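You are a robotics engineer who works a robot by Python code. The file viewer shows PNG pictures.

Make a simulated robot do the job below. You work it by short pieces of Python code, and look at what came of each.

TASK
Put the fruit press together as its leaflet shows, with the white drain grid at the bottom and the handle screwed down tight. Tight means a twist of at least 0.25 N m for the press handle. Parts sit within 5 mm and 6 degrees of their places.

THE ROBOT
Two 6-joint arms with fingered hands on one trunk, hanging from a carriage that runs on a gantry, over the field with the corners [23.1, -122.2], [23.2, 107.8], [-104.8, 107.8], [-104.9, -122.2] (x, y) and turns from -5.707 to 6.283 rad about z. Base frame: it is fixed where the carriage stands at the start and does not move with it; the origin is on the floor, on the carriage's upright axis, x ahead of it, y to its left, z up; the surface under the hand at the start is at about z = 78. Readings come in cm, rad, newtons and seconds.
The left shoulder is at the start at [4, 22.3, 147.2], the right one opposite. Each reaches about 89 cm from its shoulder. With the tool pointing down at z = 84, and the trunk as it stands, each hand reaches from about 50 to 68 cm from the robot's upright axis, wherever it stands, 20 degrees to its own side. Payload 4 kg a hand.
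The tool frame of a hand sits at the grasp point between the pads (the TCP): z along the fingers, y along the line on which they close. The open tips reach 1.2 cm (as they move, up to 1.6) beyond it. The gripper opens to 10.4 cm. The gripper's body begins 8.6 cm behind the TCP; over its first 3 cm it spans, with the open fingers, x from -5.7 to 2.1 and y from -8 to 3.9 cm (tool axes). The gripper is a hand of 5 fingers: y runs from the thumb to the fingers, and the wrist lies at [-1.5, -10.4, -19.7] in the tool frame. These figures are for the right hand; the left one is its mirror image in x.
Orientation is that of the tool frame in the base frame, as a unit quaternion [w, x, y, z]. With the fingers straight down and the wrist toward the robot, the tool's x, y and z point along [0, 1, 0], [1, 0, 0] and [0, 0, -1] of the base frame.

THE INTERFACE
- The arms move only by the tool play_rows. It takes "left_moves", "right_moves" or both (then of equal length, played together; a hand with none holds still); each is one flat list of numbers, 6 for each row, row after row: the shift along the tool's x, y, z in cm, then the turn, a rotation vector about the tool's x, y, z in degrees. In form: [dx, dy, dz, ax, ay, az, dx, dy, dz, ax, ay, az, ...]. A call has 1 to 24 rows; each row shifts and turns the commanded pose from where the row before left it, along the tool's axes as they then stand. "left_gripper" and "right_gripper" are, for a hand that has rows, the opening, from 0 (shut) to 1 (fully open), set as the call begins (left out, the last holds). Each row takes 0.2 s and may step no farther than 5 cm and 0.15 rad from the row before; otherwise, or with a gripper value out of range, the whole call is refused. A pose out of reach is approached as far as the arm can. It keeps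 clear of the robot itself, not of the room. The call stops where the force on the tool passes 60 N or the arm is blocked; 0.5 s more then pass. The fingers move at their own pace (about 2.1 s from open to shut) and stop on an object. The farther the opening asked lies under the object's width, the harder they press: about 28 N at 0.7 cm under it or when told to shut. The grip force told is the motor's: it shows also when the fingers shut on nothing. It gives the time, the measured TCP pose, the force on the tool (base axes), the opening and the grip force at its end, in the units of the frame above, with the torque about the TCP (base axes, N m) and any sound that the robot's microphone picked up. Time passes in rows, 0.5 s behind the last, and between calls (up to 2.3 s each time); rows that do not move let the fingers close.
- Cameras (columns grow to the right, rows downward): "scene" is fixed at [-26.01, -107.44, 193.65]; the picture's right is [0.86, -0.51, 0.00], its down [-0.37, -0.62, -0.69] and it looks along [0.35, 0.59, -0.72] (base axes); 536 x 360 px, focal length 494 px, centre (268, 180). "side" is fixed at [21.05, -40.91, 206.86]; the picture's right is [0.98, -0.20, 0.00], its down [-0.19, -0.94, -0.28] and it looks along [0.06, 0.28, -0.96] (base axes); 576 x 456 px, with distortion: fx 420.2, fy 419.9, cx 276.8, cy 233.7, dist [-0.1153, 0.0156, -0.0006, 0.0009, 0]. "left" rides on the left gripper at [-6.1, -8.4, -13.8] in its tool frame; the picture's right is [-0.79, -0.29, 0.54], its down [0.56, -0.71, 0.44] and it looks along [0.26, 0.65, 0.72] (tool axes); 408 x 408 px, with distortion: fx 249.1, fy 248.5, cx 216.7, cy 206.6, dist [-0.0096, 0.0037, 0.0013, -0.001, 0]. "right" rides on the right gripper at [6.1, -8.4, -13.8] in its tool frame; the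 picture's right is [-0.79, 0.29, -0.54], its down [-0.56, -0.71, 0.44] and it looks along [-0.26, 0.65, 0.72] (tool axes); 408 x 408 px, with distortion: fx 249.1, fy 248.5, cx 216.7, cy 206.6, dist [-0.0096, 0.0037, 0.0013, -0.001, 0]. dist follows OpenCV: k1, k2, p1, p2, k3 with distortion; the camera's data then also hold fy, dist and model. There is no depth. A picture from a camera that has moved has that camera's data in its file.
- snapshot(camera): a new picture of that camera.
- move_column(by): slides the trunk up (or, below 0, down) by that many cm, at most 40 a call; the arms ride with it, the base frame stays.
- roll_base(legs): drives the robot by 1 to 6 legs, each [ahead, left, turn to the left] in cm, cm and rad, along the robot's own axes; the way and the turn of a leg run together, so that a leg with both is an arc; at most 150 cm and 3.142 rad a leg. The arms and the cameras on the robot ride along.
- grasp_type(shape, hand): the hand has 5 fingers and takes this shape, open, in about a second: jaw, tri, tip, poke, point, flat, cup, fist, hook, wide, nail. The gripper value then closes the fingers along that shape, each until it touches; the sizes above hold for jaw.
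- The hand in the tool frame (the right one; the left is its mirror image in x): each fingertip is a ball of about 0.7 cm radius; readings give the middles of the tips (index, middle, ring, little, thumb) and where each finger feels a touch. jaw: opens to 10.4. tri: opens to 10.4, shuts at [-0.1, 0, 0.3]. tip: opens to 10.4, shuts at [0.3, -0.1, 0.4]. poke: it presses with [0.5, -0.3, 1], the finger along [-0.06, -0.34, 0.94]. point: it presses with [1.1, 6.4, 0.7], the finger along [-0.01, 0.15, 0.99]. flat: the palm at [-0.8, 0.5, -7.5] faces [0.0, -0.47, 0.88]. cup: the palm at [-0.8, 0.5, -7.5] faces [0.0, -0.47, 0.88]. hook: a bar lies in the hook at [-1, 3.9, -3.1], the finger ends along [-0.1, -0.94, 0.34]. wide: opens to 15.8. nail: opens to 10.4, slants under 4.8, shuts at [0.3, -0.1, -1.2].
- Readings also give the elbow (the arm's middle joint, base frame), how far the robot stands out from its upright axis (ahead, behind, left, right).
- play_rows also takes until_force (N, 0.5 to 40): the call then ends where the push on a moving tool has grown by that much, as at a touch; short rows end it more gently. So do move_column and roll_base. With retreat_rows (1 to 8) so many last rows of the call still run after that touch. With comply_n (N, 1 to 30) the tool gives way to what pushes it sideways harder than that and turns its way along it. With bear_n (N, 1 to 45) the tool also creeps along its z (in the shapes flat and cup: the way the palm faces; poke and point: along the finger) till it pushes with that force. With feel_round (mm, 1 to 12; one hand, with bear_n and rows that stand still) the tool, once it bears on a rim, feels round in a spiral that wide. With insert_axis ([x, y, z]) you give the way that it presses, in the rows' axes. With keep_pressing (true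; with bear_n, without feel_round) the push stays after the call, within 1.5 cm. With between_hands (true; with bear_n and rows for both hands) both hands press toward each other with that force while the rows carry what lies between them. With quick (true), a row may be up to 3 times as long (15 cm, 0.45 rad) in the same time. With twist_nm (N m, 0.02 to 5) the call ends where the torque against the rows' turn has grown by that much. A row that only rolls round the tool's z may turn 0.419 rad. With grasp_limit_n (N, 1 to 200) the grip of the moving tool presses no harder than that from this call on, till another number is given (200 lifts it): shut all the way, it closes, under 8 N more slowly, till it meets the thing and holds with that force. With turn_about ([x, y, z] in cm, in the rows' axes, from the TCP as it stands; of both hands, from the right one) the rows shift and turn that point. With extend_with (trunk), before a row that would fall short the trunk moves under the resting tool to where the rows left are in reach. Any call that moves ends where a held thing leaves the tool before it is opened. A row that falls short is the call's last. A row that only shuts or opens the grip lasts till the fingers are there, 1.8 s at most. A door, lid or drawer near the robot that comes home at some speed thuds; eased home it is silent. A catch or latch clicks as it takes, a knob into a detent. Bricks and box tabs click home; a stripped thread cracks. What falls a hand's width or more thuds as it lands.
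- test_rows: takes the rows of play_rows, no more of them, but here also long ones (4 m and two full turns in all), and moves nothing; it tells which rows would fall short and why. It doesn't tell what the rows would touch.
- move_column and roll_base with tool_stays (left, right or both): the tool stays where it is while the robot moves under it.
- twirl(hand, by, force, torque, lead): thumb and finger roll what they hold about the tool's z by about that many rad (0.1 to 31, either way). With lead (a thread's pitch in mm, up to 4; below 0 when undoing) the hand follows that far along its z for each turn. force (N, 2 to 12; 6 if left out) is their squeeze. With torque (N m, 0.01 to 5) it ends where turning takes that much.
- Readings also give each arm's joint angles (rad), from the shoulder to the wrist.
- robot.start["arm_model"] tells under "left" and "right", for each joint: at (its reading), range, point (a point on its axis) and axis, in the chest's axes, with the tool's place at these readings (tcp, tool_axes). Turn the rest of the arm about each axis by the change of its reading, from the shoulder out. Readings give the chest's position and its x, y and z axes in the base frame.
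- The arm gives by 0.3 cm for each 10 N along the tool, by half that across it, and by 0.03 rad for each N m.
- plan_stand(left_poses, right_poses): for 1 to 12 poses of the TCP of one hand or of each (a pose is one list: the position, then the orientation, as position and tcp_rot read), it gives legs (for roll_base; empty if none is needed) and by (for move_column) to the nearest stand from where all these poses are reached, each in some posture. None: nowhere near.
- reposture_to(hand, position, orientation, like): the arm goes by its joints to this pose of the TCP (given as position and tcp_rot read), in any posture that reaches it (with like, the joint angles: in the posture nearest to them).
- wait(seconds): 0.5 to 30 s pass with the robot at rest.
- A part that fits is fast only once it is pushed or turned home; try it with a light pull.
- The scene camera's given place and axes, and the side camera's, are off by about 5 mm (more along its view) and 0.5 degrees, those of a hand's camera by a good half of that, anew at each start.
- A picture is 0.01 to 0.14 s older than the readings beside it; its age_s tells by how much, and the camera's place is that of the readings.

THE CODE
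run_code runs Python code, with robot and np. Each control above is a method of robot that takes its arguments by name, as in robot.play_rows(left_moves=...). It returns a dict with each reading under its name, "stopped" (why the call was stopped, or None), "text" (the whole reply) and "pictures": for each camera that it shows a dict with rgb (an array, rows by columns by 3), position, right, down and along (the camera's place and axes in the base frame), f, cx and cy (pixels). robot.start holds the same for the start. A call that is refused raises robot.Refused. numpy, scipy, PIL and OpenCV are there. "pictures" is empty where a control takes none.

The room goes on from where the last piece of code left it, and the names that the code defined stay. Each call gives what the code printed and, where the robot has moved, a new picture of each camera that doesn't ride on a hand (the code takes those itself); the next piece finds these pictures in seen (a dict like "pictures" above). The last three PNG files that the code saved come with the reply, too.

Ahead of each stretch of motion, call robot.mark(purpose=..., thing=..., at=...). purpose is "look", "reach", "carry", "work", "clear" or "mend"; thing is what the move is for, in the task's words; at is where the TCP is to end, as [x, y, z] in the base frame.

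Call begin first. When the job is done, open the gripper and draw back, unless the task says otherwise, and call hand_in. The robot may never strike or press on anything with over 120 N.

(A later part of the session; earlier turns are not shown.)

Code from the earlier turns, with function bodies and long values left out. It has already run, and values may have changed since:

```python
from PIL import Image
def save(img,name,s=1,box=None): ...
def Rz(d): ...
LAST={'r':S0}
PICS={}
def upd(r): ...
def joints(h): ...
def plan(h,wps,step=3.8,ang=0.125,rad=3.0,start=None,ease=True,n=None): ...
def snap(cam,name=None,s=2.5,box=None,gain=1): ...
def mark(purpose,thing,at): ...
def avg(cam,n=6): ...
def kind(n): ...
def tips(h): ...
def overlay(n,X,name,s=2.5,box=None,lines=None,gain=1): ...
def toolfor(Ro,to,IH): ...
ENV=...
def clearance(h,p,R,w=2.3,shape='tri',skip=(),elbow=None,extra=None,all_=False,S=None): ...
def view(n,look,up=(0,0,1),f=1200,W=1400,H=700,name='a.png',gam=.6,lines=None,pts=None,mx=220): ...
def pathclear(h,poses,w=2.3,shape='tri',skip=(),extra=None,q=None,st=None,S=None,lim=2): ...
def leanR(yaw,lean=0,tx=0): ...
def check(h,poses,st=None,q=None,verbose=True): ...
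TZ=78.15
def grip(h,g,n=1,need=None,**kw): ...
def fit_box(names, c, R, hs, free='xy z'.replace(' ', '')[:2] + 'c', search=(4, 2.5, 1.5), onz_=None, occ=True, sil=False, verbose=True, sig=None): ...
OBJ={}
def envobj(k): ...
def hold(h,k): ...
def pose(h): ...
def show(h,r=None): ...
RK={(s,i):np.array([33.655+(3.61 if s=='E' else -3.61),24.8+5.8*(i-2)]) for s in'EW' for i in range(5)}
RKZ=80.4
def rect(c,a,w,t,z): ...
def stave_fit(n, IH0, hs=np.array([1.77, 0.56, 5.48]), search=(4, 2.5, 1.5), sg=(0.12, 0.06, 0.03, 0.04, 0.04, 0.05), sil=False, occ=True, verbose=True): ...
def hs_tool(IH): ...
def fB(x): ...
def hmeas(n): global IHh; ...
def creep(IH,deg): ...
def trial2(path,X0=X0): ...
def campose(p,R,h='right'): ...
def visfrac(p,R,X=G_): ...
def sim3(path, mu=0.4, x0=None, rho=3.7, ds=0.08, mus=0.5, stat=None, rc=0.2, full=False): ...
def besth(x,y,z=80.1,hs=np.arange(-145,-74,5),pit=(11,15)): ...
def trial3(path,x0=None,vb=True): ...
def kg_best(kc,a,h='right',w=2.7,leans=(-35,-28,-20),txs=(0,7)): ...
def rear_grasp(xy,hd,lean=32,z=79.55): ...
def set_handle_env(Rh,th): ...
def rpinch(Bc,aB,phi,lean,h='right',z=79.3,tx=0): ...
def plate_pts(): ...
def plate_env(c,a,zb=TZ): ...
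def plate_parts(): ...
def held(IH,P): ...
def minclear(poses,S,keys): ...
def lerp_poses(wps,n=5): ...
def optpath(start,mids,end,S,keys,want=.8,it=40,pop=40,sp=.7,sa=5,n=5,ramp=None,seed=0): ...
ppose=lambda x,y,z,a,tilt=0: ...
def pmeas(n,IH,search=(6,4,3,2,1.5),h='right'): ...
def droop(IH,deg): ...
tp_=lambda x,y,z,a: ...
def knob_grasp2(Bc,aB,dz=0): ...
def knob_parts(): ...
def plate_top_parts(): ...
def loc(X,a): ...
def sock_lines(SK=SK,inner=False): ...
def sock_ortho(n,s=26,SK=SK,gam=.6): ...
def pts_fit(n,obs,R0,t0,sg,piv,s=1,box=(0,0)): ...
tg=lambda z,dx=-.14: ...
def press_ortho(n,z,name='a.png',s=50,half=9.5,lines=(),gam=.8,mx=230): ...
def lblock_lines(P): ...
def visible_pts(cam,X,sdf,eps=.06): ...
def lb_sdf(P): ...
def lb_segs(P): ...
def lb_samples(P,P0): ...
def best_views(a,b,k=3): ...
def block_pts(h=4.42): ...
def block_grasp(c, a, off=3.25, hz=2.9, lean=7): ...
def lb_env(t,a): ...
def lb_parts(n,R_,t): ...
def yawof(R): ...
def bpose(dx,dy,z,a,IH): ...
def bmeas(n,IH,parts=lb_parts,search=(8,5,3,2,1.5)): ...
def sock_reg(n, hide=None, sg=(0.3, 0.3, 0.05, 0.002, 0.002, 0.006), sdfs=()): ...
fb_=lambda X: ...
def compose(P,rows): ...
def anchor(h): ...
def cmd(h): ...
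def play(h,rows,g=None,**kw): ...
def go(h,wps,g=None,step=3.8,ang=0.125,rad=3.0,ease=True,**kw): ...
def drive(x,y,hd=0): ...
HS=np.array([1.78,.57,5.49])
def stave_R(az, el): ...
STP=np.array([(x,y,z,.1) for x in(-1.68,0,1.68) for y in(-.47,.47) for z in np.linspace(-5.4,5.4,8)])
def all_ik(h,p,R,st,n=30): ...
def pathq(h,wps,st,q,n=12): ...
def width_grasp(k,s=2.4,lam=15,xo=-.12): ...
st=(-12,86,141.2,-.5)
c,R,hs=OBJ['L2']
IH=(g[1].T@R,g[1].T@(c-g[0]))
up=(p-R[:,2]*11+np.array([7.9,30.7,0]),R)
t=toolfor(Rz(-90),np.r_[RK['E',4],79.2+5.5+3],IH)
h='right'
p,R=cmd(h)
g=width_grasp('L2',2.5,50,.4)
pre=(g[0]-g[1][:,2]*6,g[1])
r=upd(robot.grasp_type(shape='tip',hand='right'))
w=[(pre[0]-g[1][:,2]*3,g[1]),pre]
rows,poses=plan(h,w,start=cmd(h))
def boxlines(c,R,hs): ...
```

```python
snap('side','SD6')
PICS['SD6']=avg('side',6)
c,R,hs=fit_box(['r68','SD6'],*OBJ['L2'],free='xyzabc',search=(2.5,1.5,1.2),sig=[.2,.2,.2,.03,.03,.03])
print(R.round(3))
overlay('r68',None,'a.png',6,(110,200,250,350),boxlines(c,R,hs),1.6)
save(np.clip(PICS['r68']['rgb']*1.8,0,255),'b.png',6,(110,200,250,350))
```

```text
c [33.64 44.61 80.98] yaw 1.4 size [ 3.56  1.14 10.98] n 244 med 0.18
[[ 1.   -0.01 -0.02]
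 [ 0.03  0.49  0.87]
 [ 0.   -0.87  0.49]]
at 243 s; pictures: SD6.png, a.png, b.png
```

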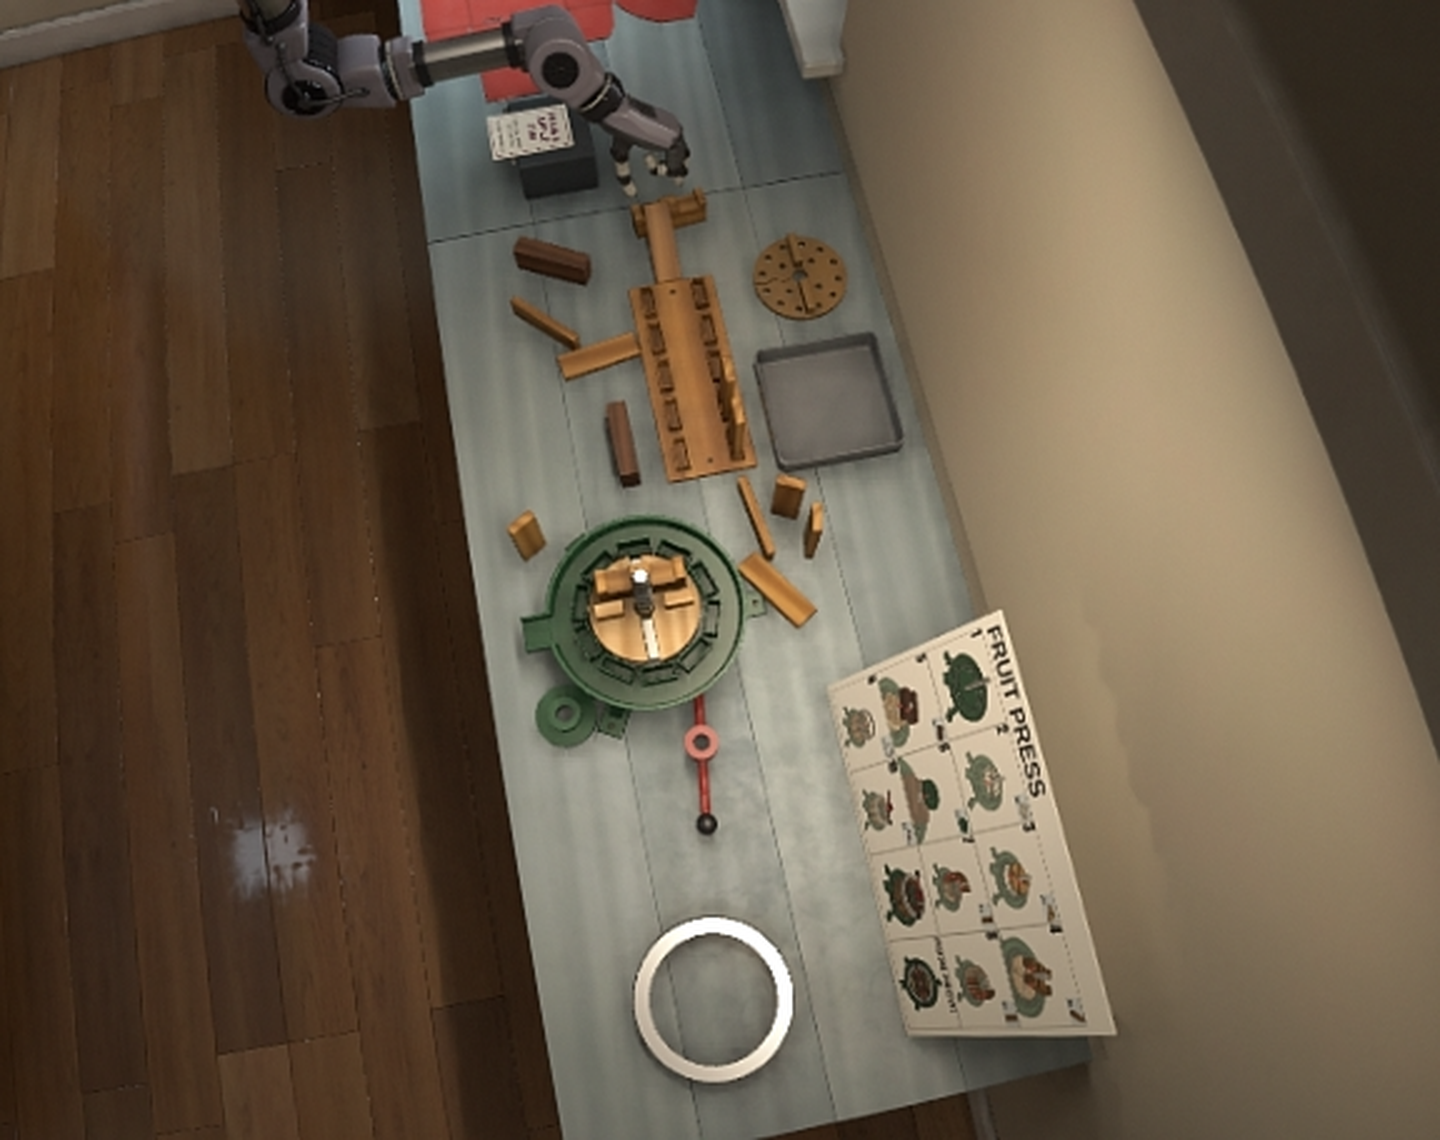

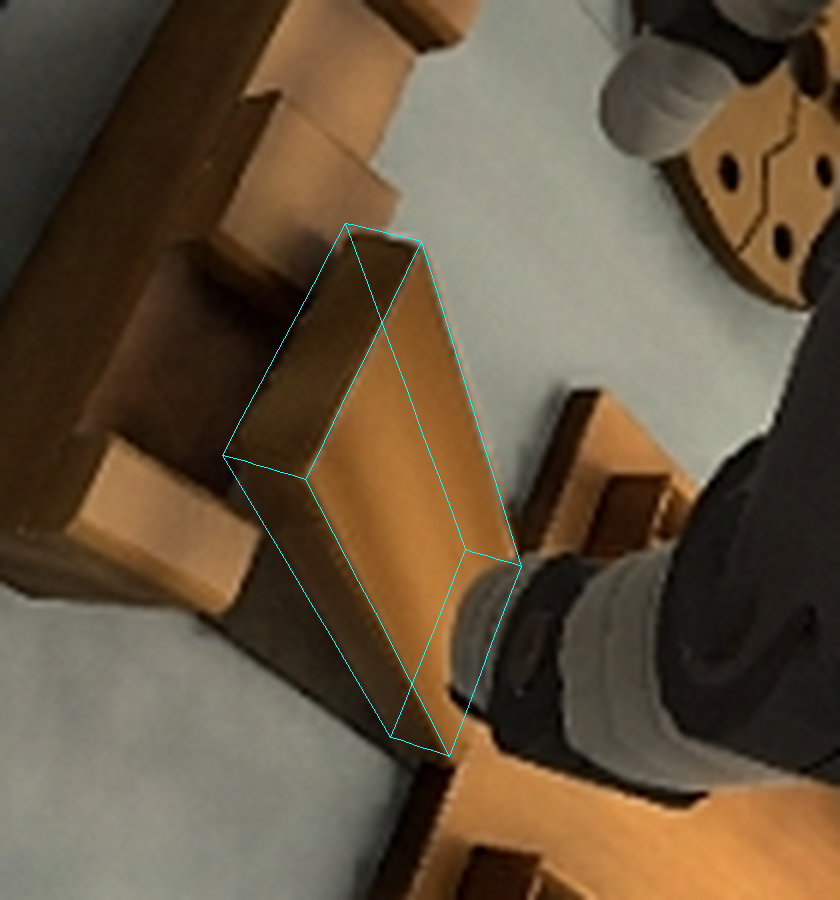

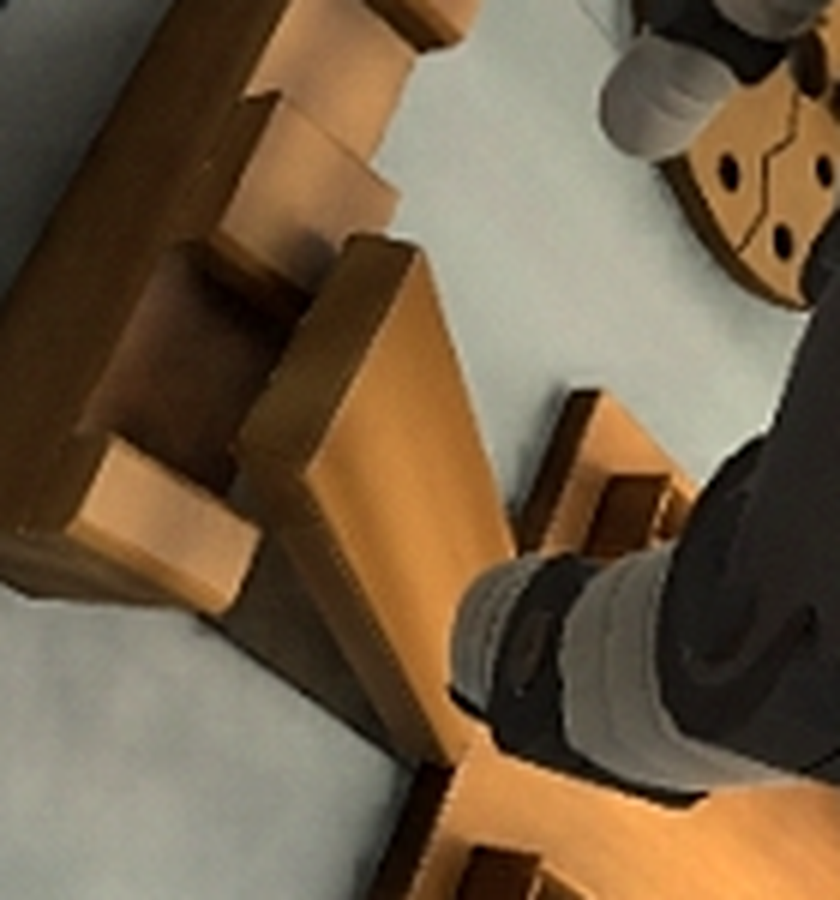

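```python
ims=[]
for n in ['r3','r4','r5','r6','r7','r8']:
    ims.append(np.clip(PICS[n]['rgb']*1.4,0,255).astype(np.uint8))
save(np.vstack([np.hstack(ims[:3]),np.hstack(ims[3:])]),'a.png',1.4)
view('r67',[37.27,17,90],f=2500,W=1000,H=800,name='b.png',gam=.8)
```

```text
at 243 s; pictures: a.png, b.png
```

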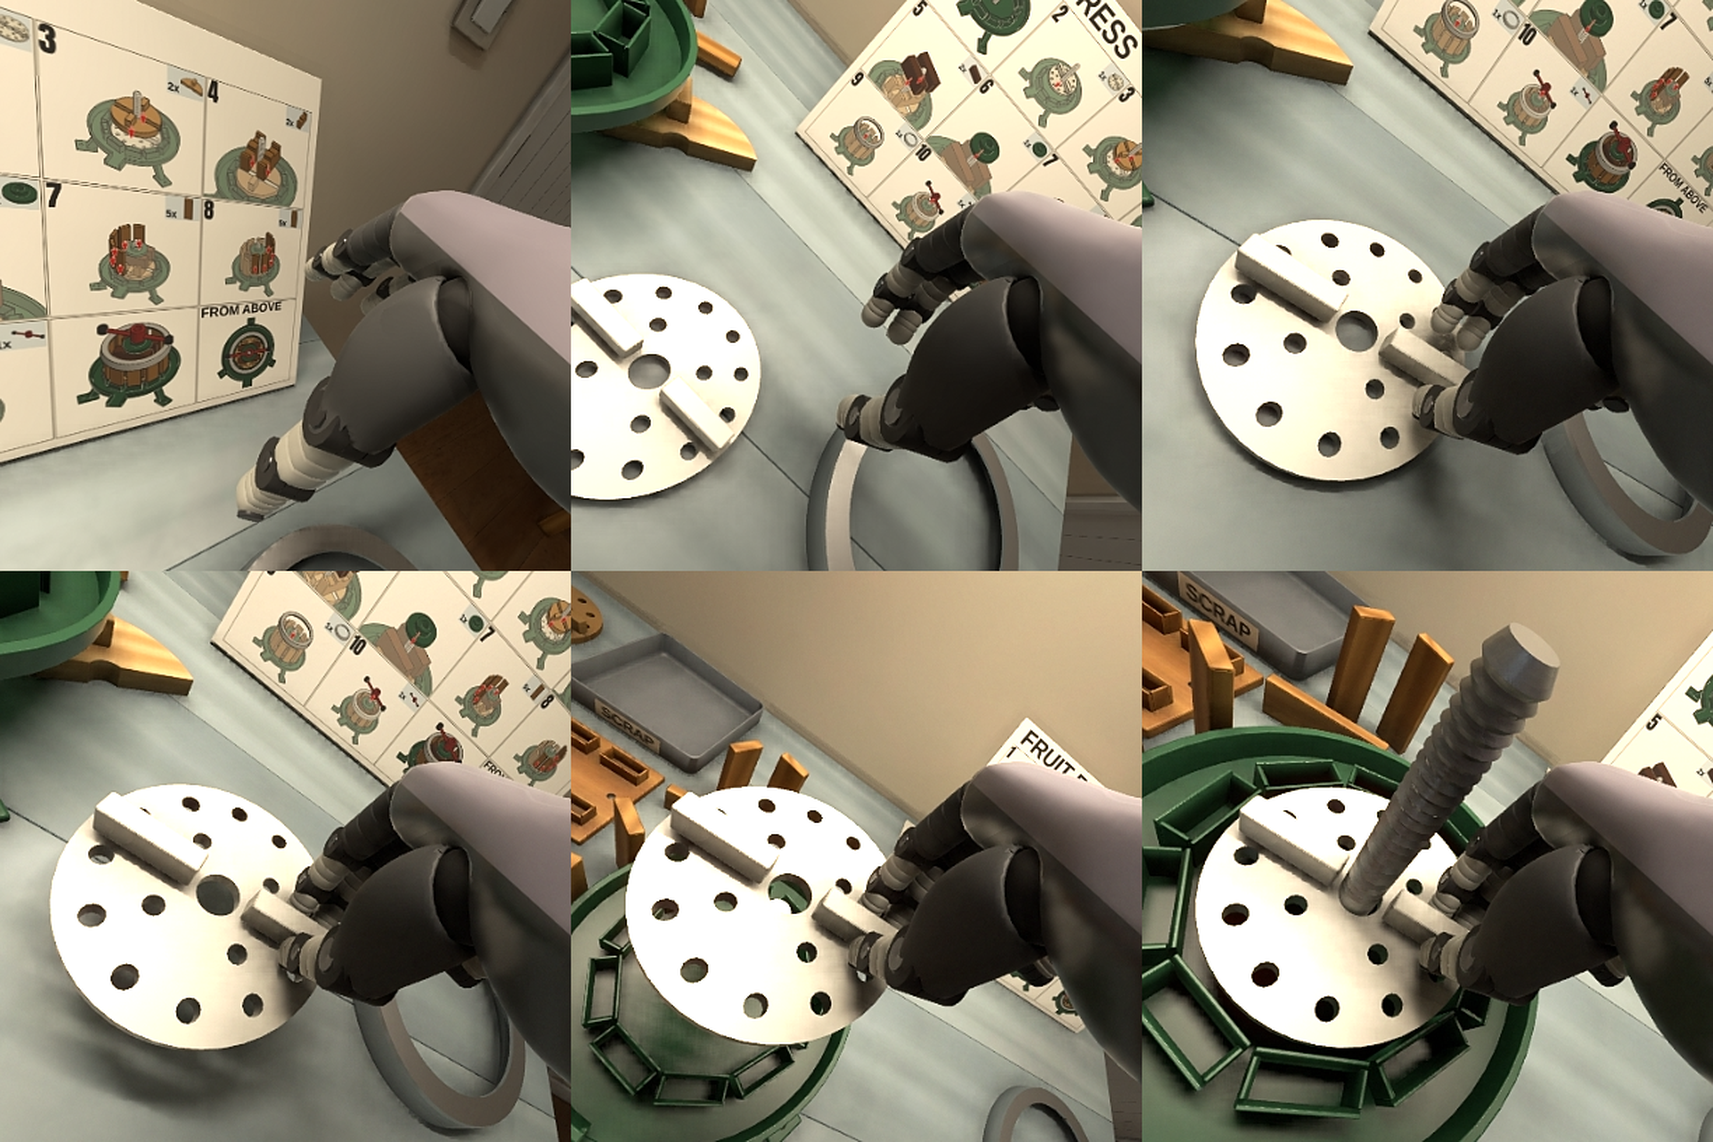

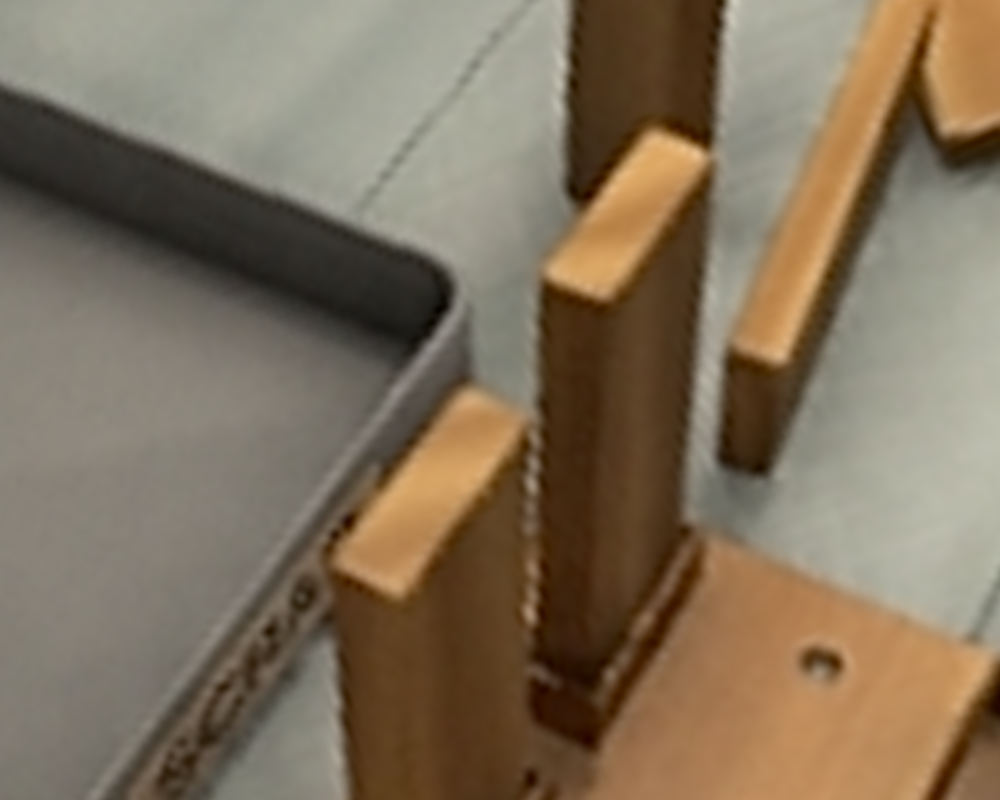

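```python
c,R,hs=fit_box(['r68','SD6'],OBJ['L2'][0],OBJ['L2'][1],np.array([1.75,.54,5.45]),free='xyac',onz_=TZ,search=(2.5,1.5,1.2),sig=[.2,.2,.03,.03])
print(R.round(3),np.degrees(np.arcsin(R[2,2])), 'gap to B2',ENV['B2'](c+np.array([[x,y,z] for x in np.linspace(-1.7,1.7,9) for y in(-.57,.57) for z in np.linspace(3,5.4,25)])@R.T).min())
overlay('r68',None,'a.png',6,(110,200,250,350),boxlines(c,R,hs),1.6)
OBJ['L2']=(c,R,np.array(HS));envobj('L2')
def pinch_pose(pt,yax,zax,w=3.56):
    # tool pose for a tip pinch: line between the tip centres along yax through pt
    ti=np.array([.55+.035*w,w/2+.62,.43]);tt=np.array([.02,-w/2-.78,.34]);y=(ti-tt)/np.linalg.norm(ti-tt);z=np.array([0,0,1.]);z=z-y*(z@y);z/=np.linalg.norm(z)
    F=np.c_[np.cross(y,z),y,z];W=np.c_[np.cross(yax,zax),yax,zax];R=W@F.T;return np.array(pt)-R@((ti+tt)/2),R
def wpinch(k,s,lam):
    g=width_grasp(k,s,lam,0);c,Rs,_=OBJ[k];return pinch_pose(c+Rs[:,2]*s,g[1][:,1],g[1][:,2])
g=wpinch('L2',2.5,50);print(g[0],g[1].round(2),clearance('right',*g,w=3.56,shape='tip',skip=('L2',),all_=2),clearance('right',*g,w=5.1,shape='tip',all_=2))
```

```text
c [33.45 44.5  81.17] yaw -0.4 size [ 3.5   1.08 10.9 ] n 237 med 0.20
[[ 1.   -0.02  0.02]
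 [-0.01  0.46  0.89]
 [-0.02 -0.89  0.46]] 27.358708056235344 gap to B2 -0.029547072332506197
[33.53 46.54 82.81] [[ 0.13  0.99 -0.01]
 [ 0.92 -0.12 -0.38]
 [-0.38  0.04 -0.92]] {'B2': (0.42, 15)} {'B2': (0.39, 14), 'L2': (0.56, 14)}
at 243 s; pictures: a.png
```

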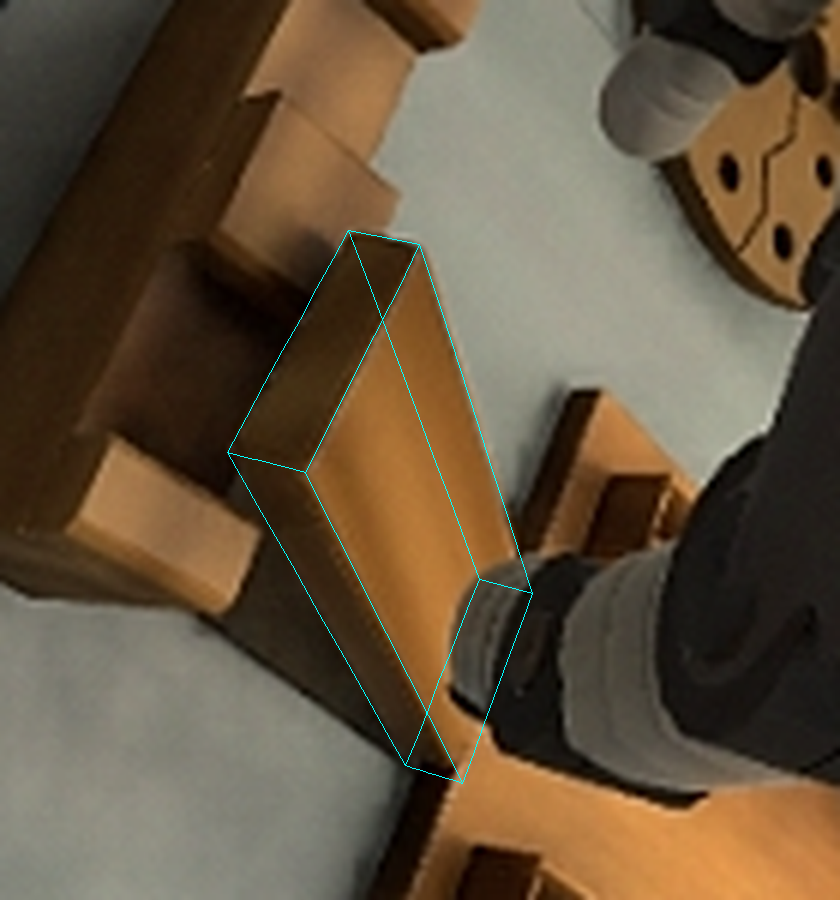

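```python
mark('reach','stave that leans on the light block',g[0])
go(h,[(g[0]-g[1][:,2]*2.5,g[1]),g],step=1.6,rad=1.5)
T=tips(h)[[0,4]];print('tips in stave frame',(T-OBJ['L2'][0])@OBJ['L2'][1])
```

```text
n 6 err 0.00 margin 0.47 maxstep 0.09 min|q5| 0.76 elbow 1.43 q [-0.05  0.09  0.    1.43 -0.47 -0.76  0.26]
right t 244.7 p [33.35 46.39 82.83] z [-0.01 -0.39 -0.92] yaw -6.8 F [-0.1, -0.4, 0.0] T [-0.01, 0.01, -0.02] w 5.17 g 0.0 stop 
   meas-cmd [-0.18 -0.14  0.02] [-0.2   0.23  0.12]
tips in stave frame [[ 3.11 -0.08  2.35]
 [-3.51  0.    2.43]]
at 245 s; pictures: scene, side
```

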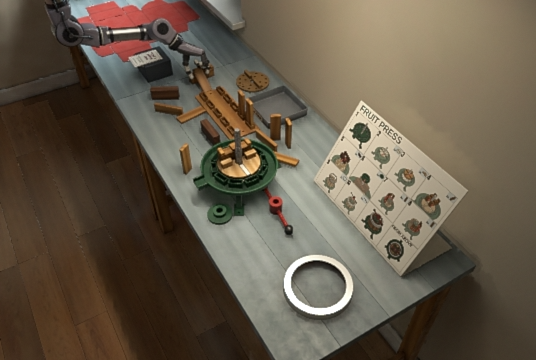

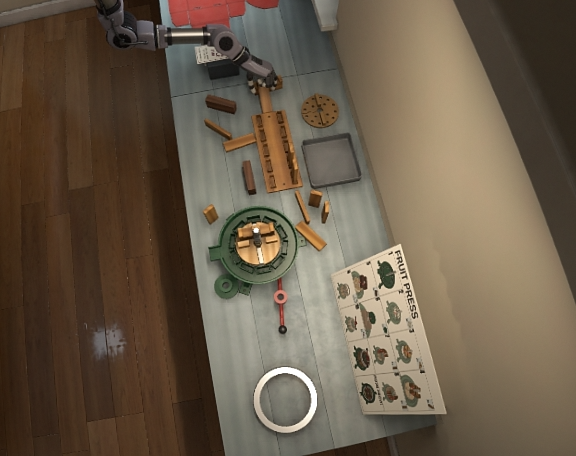

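```python
r=grip(h,0,3,need=10,grasp_limit_n=18)
T=tips(h)[[0,4]];print('tips in stave frame',(T-OBJ['L2'][0])@OBJ['L2'][1]);print(r['right_fingertips'])
snap('right','r69');overlay('r69',None,'a.png',2.5,None,boxlines(*OBJ['L2']),1.5)
```

```text
right t 247.5 p [33.33 46.46 82.83] z [-0.01 -0.39 -0.92] yaw -6.8 F [1.0, 1.2, 0.7] T [0.0, -0.03, 0.03] w 2.99 g 18.4 stop 
    right_touch: [[0.72, 1.8, 0.4], -, -, -, [-0.05, -1.76, 0.16]]
   meas-cmd [-0.14 -0.03  0.01] [-0.08  0.06  0.11]
tips in stave frame [[ 2.09  0.08  2.49]
 [-2.32 -0.28  2.48]]
[[0.77, 2.18, 0.46], [-1.07, -0.34, -5.76], [-2.75, -0.5, -6.62], [-4.23, -0.77, -7.12], [-0.07, -2.16, 0.16]]
at 248 s; pictures: scene, side, r69.png, a.png
```

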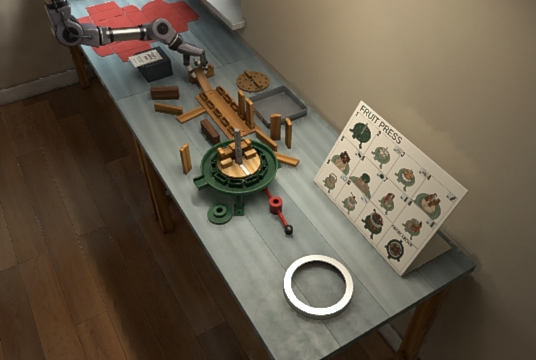

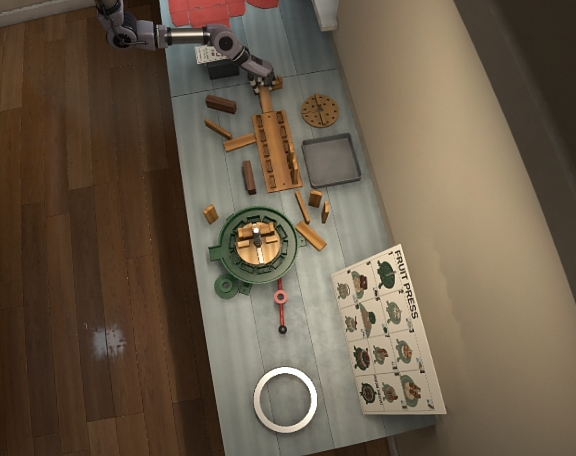

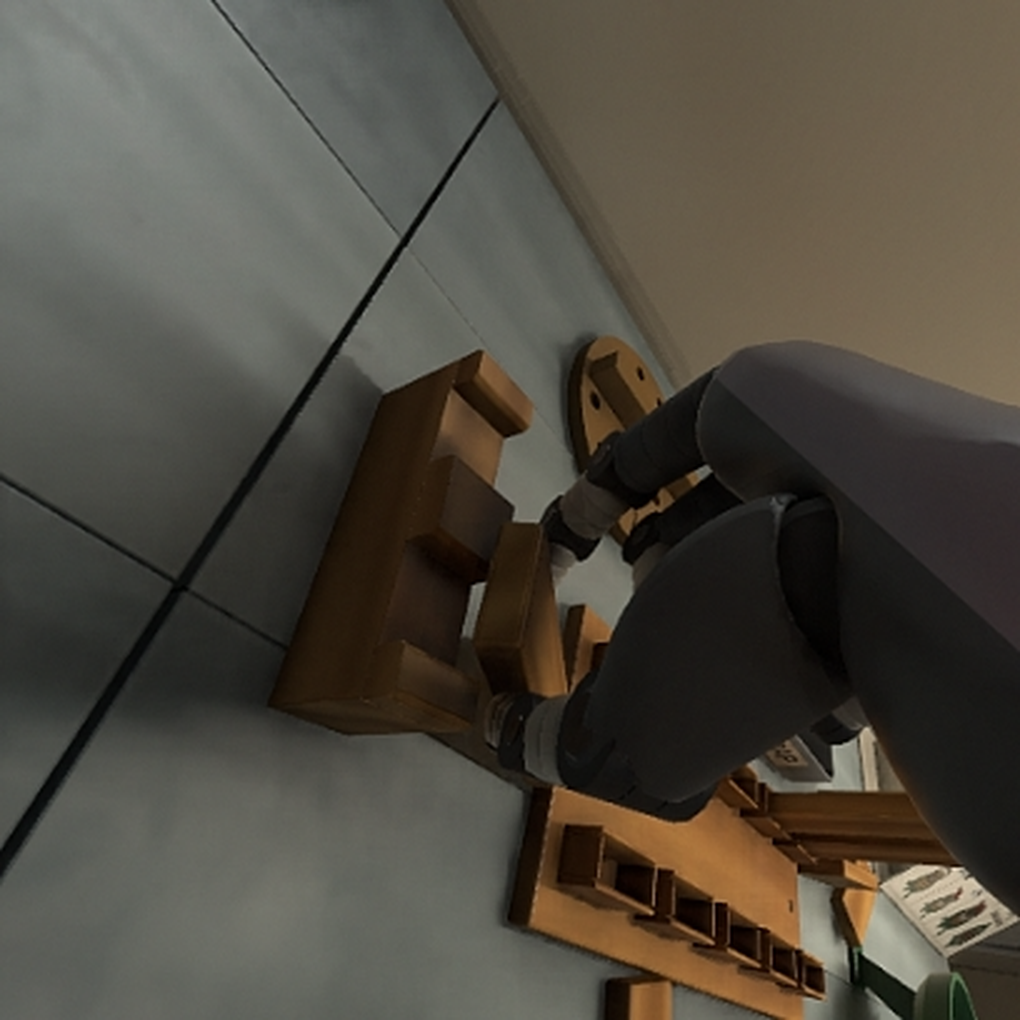

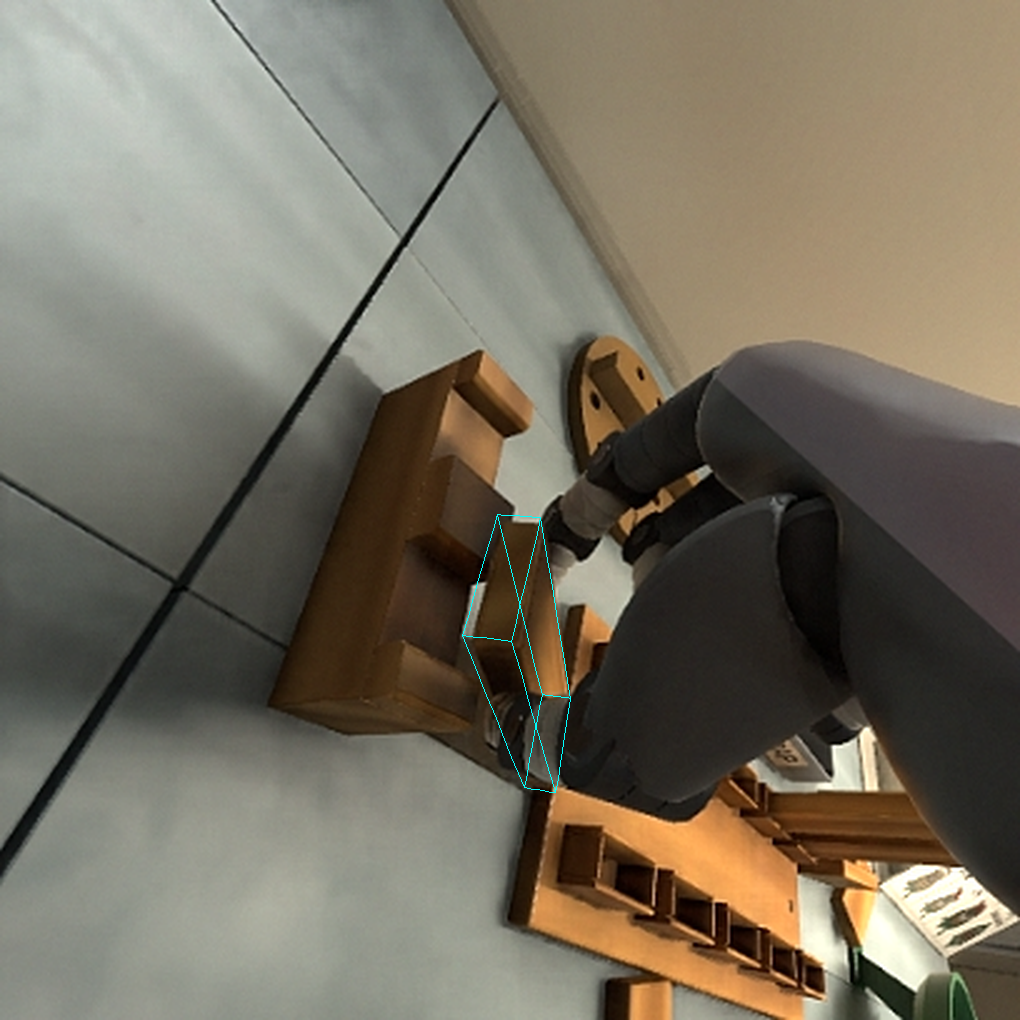

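```python
IH=hold(h,'L2')
IH,(c,R,hs)=stave_fit('r69',IH,hs=np.array([1.75,.54,5.45]),search=(4,2.5,1.5),sg=(.12,.08,.1,.06,.04,.06))
overlay('r69',None,'b.png',6,(160,180,260,330),boxlines(c,R,hs),1.8)
p,R=cmd(h)
t=toolfor(Rz(-90),np.r_[RK['E',4],RKZ+1.0+5.5],IH)
w=[(p+[0,.3,3.2],R),(lerp_poses([(p+[0,0,6.5],R),(t[0]+[0,0,2.5],t[1])],2)[0]),(t[0]+[0,0,2],t[1]),t]
rows,poses=plan(h,w,start=cmd(h),ang=.11);check(h,poses);pathclear(h,poses,w=3.2,shape='tip',extra=held(IH,STP),lim=2);print(t[0],t[1].round(2))
print([round(float(clearance(h,p_,R_,S=held(IH,STP))[0]),2) for p_,R_ in poses])
```

```text
in hand dx [-0.13  0.01 -0.01] deg [-0.2   0.56 -1.77] | axis [-0.01  0.88  0.47] foot [33.52 39.54 78.64] yaw 1.3
n 20 err 0.00 margin 0.49 maxstep 0.12 min|q5| 0.82 elbow 1.43 q [-0.01  0.27  0.    1.43 -0.5  -0.98  2.22]
clear {'table': (1.94, 'sph75', 'row0'), 'B2': (1.4, 'sph14', 'row0'), 'rack': (1.27, 'sph75', 'row0'), 'rackW': (1.67, 'sph35', 'row0'), 'rackE': (1.05, 'sph35', 'row19')}
[36.81 36.56 89.48] [[ 0.76 -0.13  0.63]
 [-0.16 -0.99 -0.01]
 [ 0.63 -0.09 -0.77]]
[1.27, 2.1, 2.06, 2.06, 2.14, 2.27, 2.47, 2.74, 3.06, 3.34, 3.42, 3.26, 3.06, 2.9, 2.72, 2.66, 2.76, 2.81, 2.14, 1.05]
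at 248 s; pictures: b.png
```

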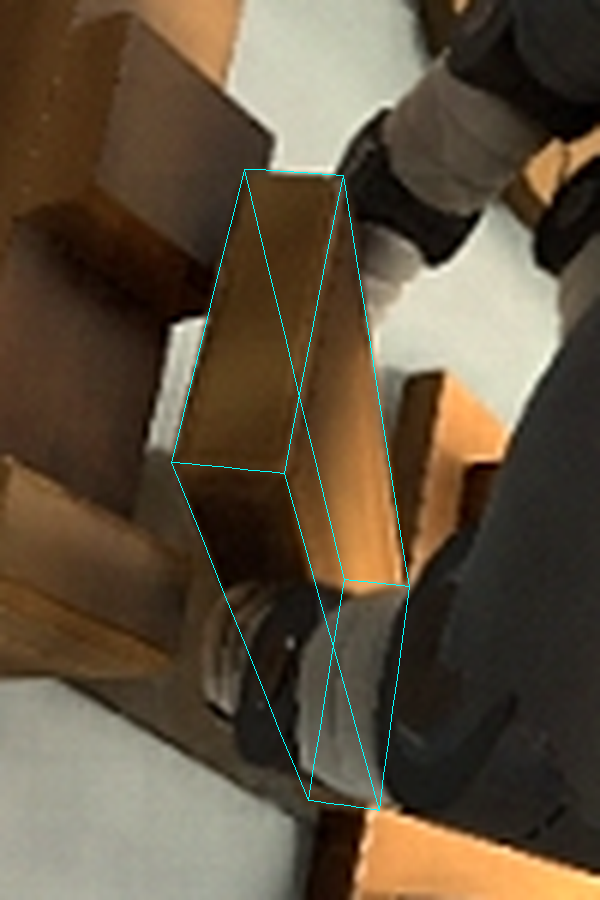

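```python
mark('carry','stave (to the rack, to free the light block)',t[0]-[0,0,2.2])
go(h,w,ang=.11)
print(LAST['r']['right_fingertips'])
snap('right','r70');PICS['SD7']=avg('side',6);PICS['SC7']=avg('scene',6)
p,R=pose(h);Wd=(p+R@IH[1],R@IH[0],np.array(HS))
def rklines(keys): return [rect(RK[k],90,4.34,1.76,RKZ) for k in keys]
L=boxlines(*Wd)+rklines([('E',4),('E',3),('E',2),('W',4),('W',3)])
overlay('r70',None,'a.png',2.5,None,L,1.5)
v1=view('SD7',[36,35,84],up=(0,1,0),f=6000,W=800,H=900,name=None,lines=L,gam=.8);v2=view('SC7',[36,35,84],f=7000,W=800,H=900,name=None,lines=L,gam=.8)
Image.fromarray(np.hstack([v1['img'],v2['img']])).save('b.png')
print(kind('SD7'),kind('SC7'))
```

```text
n 20 err 0.00 margin 0.49 maxstep 0.12 min|q5| 0.82 elbow 1.43 q [-0.01  0.27  0.    1.43 -0.5  -0.98  2.22]
right t 251.9 p [36.81 36.63 89.56] z [ 0.63 -0.01 -0.77] yaw -97.5 F [-0.9, 0.3, 0.5] T [-0.03, 0.0, -0.02] w 3.0 g 18.2 stop 
    right_touch: [[0.67, 1.92, 0.41], -, -, -, [0.13, -1.78, 0.3]]
   meas-cmd [0.   0.07 0.08] [ 0.01  0.12 -0.02]
[[0.77, 2.18, 0.46], [-0.97, -0.24, -5.86], [-2.7, -0.4, -6.62], [-4.36, -0.7, -7.13], [0.04, -2.16, 0.3]]
side scene
at 252 s; pictures: scene, side, r70.png, a.png, b.png
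```

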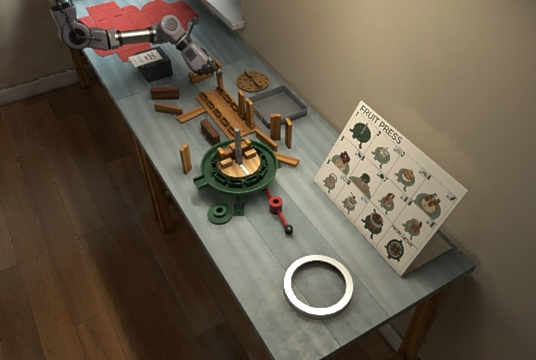

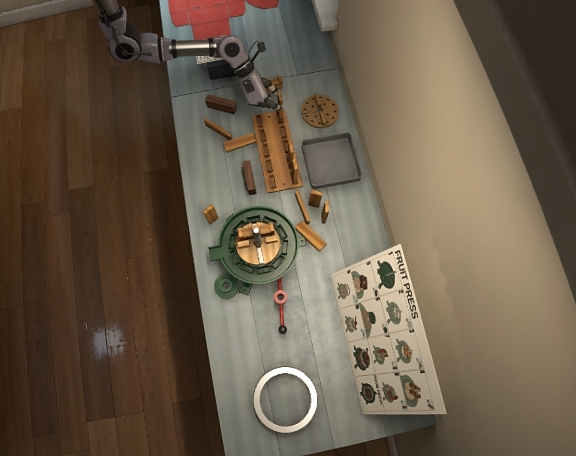

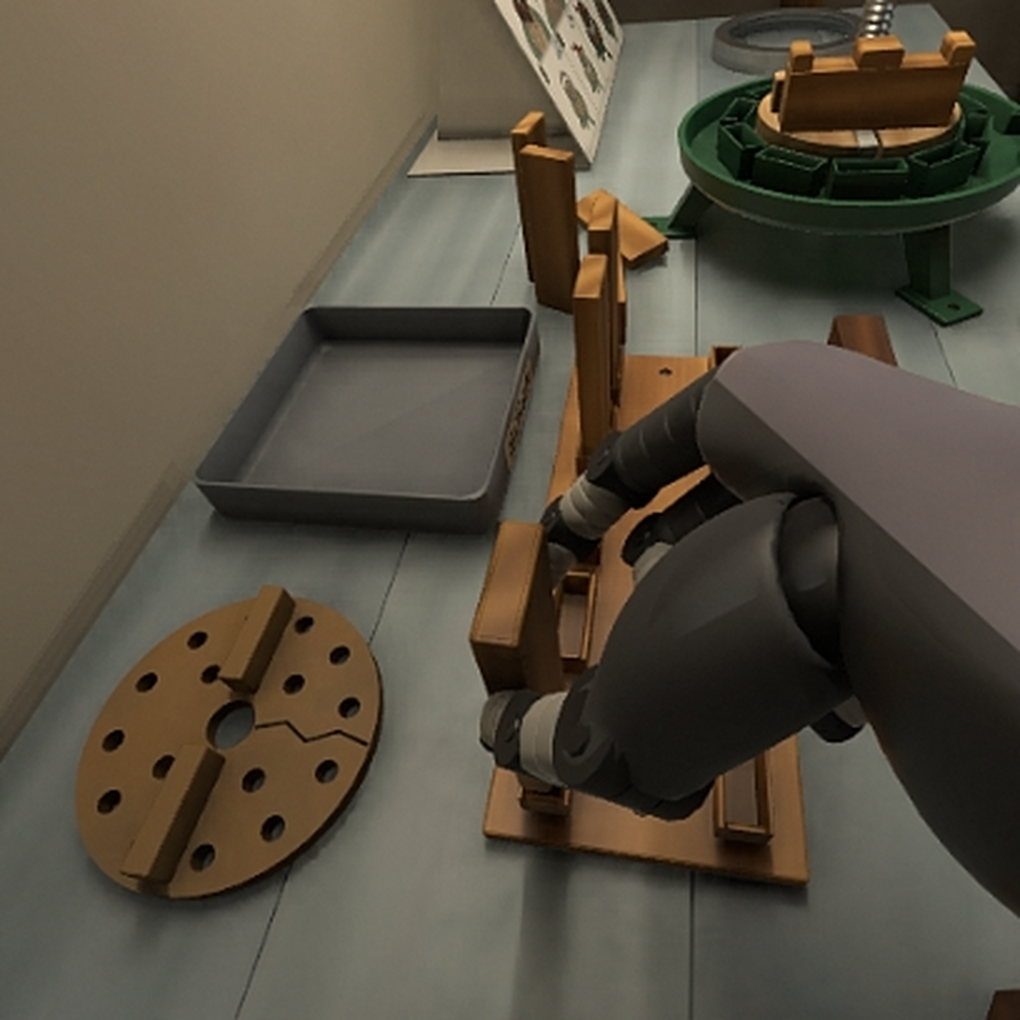

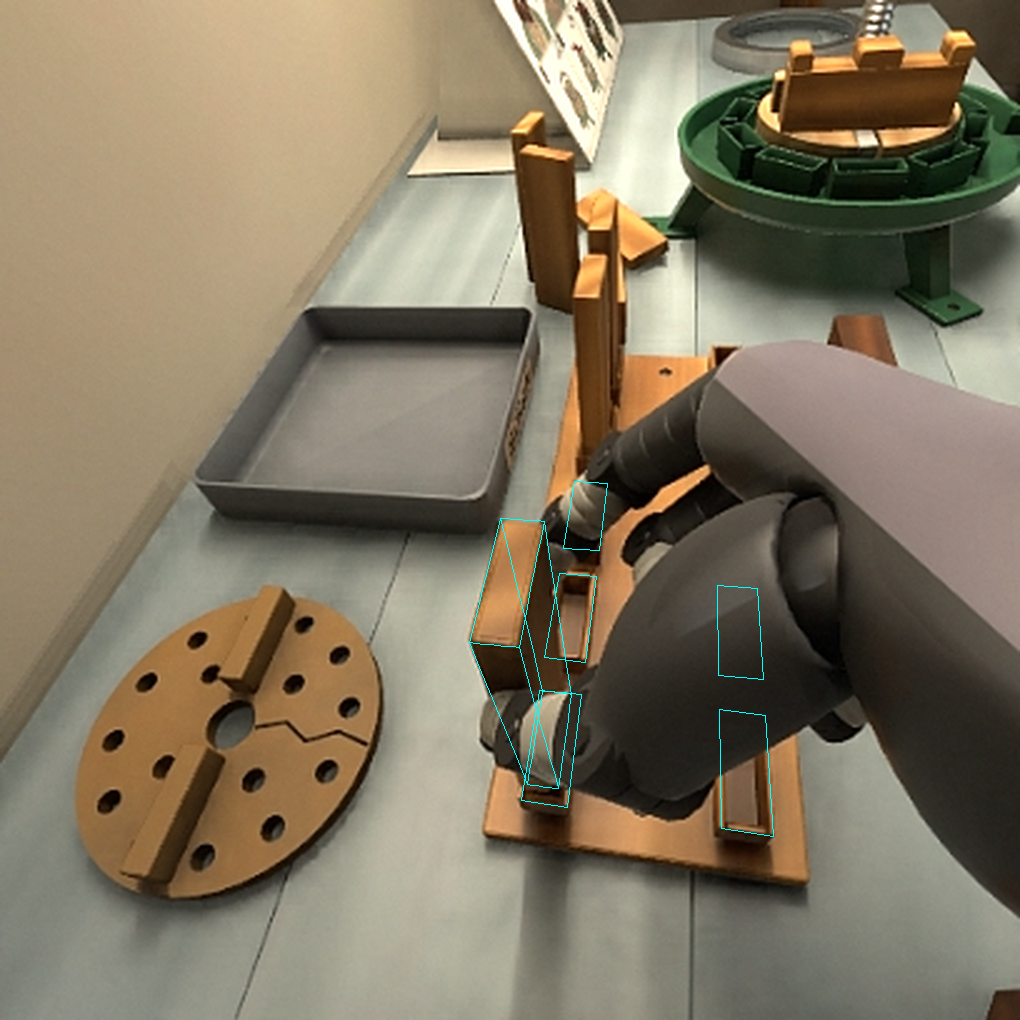

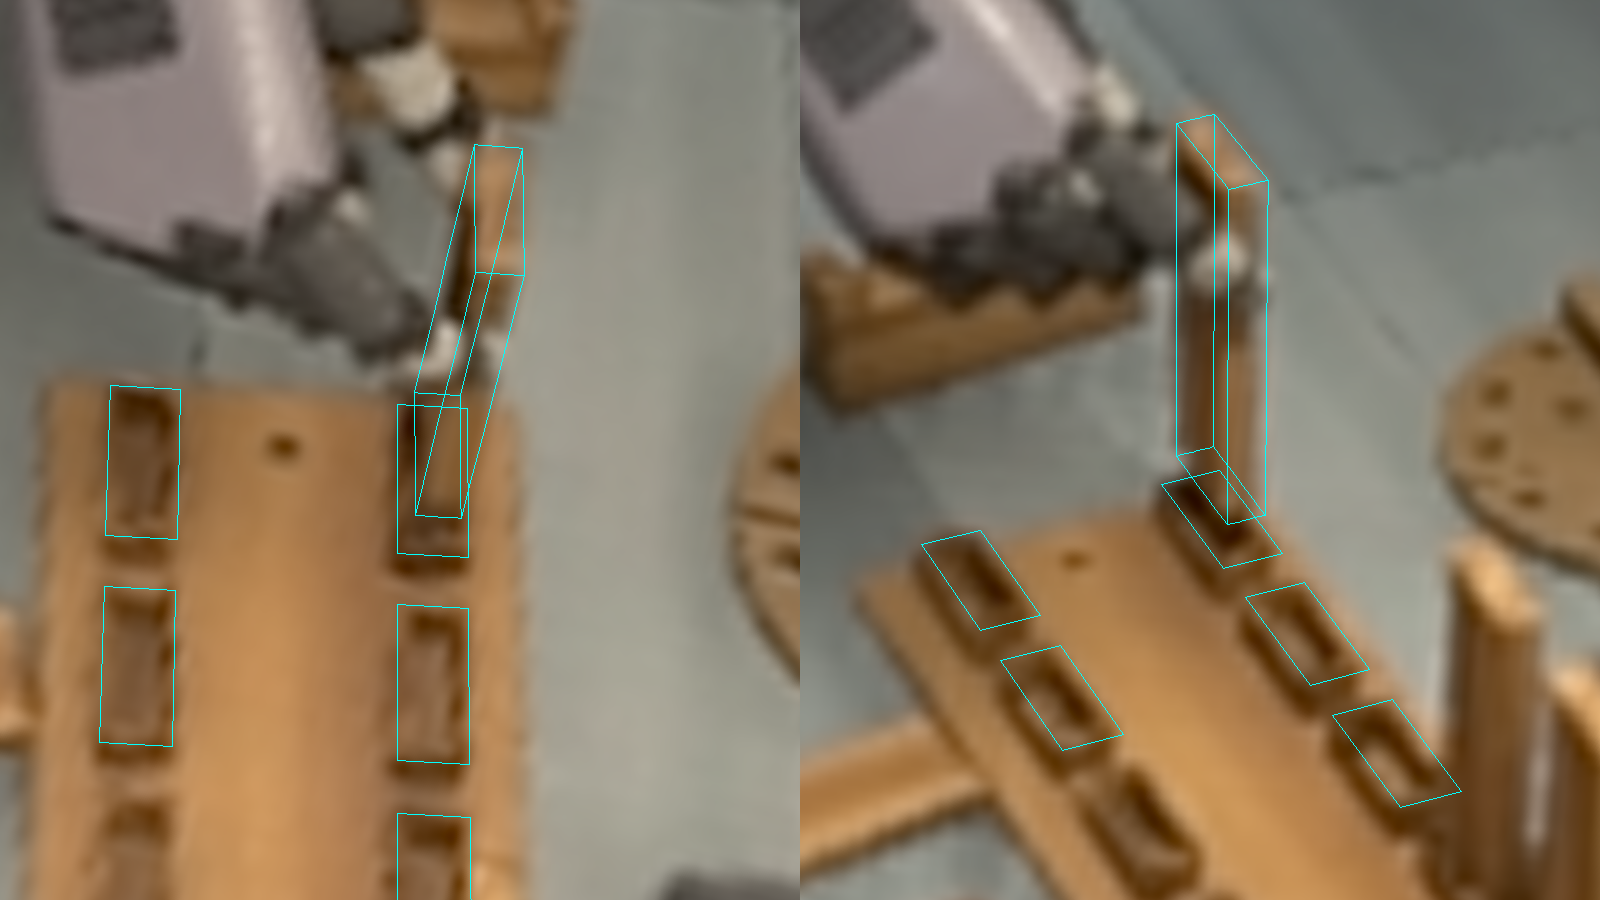

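```python
IH2,Wd=stave_fit('r70',IH,hs=np.array([1.77,.56,5.48]),search=(2.5,1.5,1.2),sg=(.08,.06,.06,.03,.04,.04))
L=boxlines(*Wd)+rklines([('E',4),('E',3)])
overlay('r70',None,'a.png',8,(170,200,260,335),L,1.8);save(np.clip(PICS['r70']['rgb']*1.8,0,255),'b.png',8,(170,200,260,335))
```

```text
in hand dx [ 0.02 -0.04  0.06] deg [0.84 0.52 0.92] | axis [-0.01 -0.02  1.  ] foot [37.4  36.67 81.46] yaw -90.2
at 252 s; pictures: a.png, b.png
```

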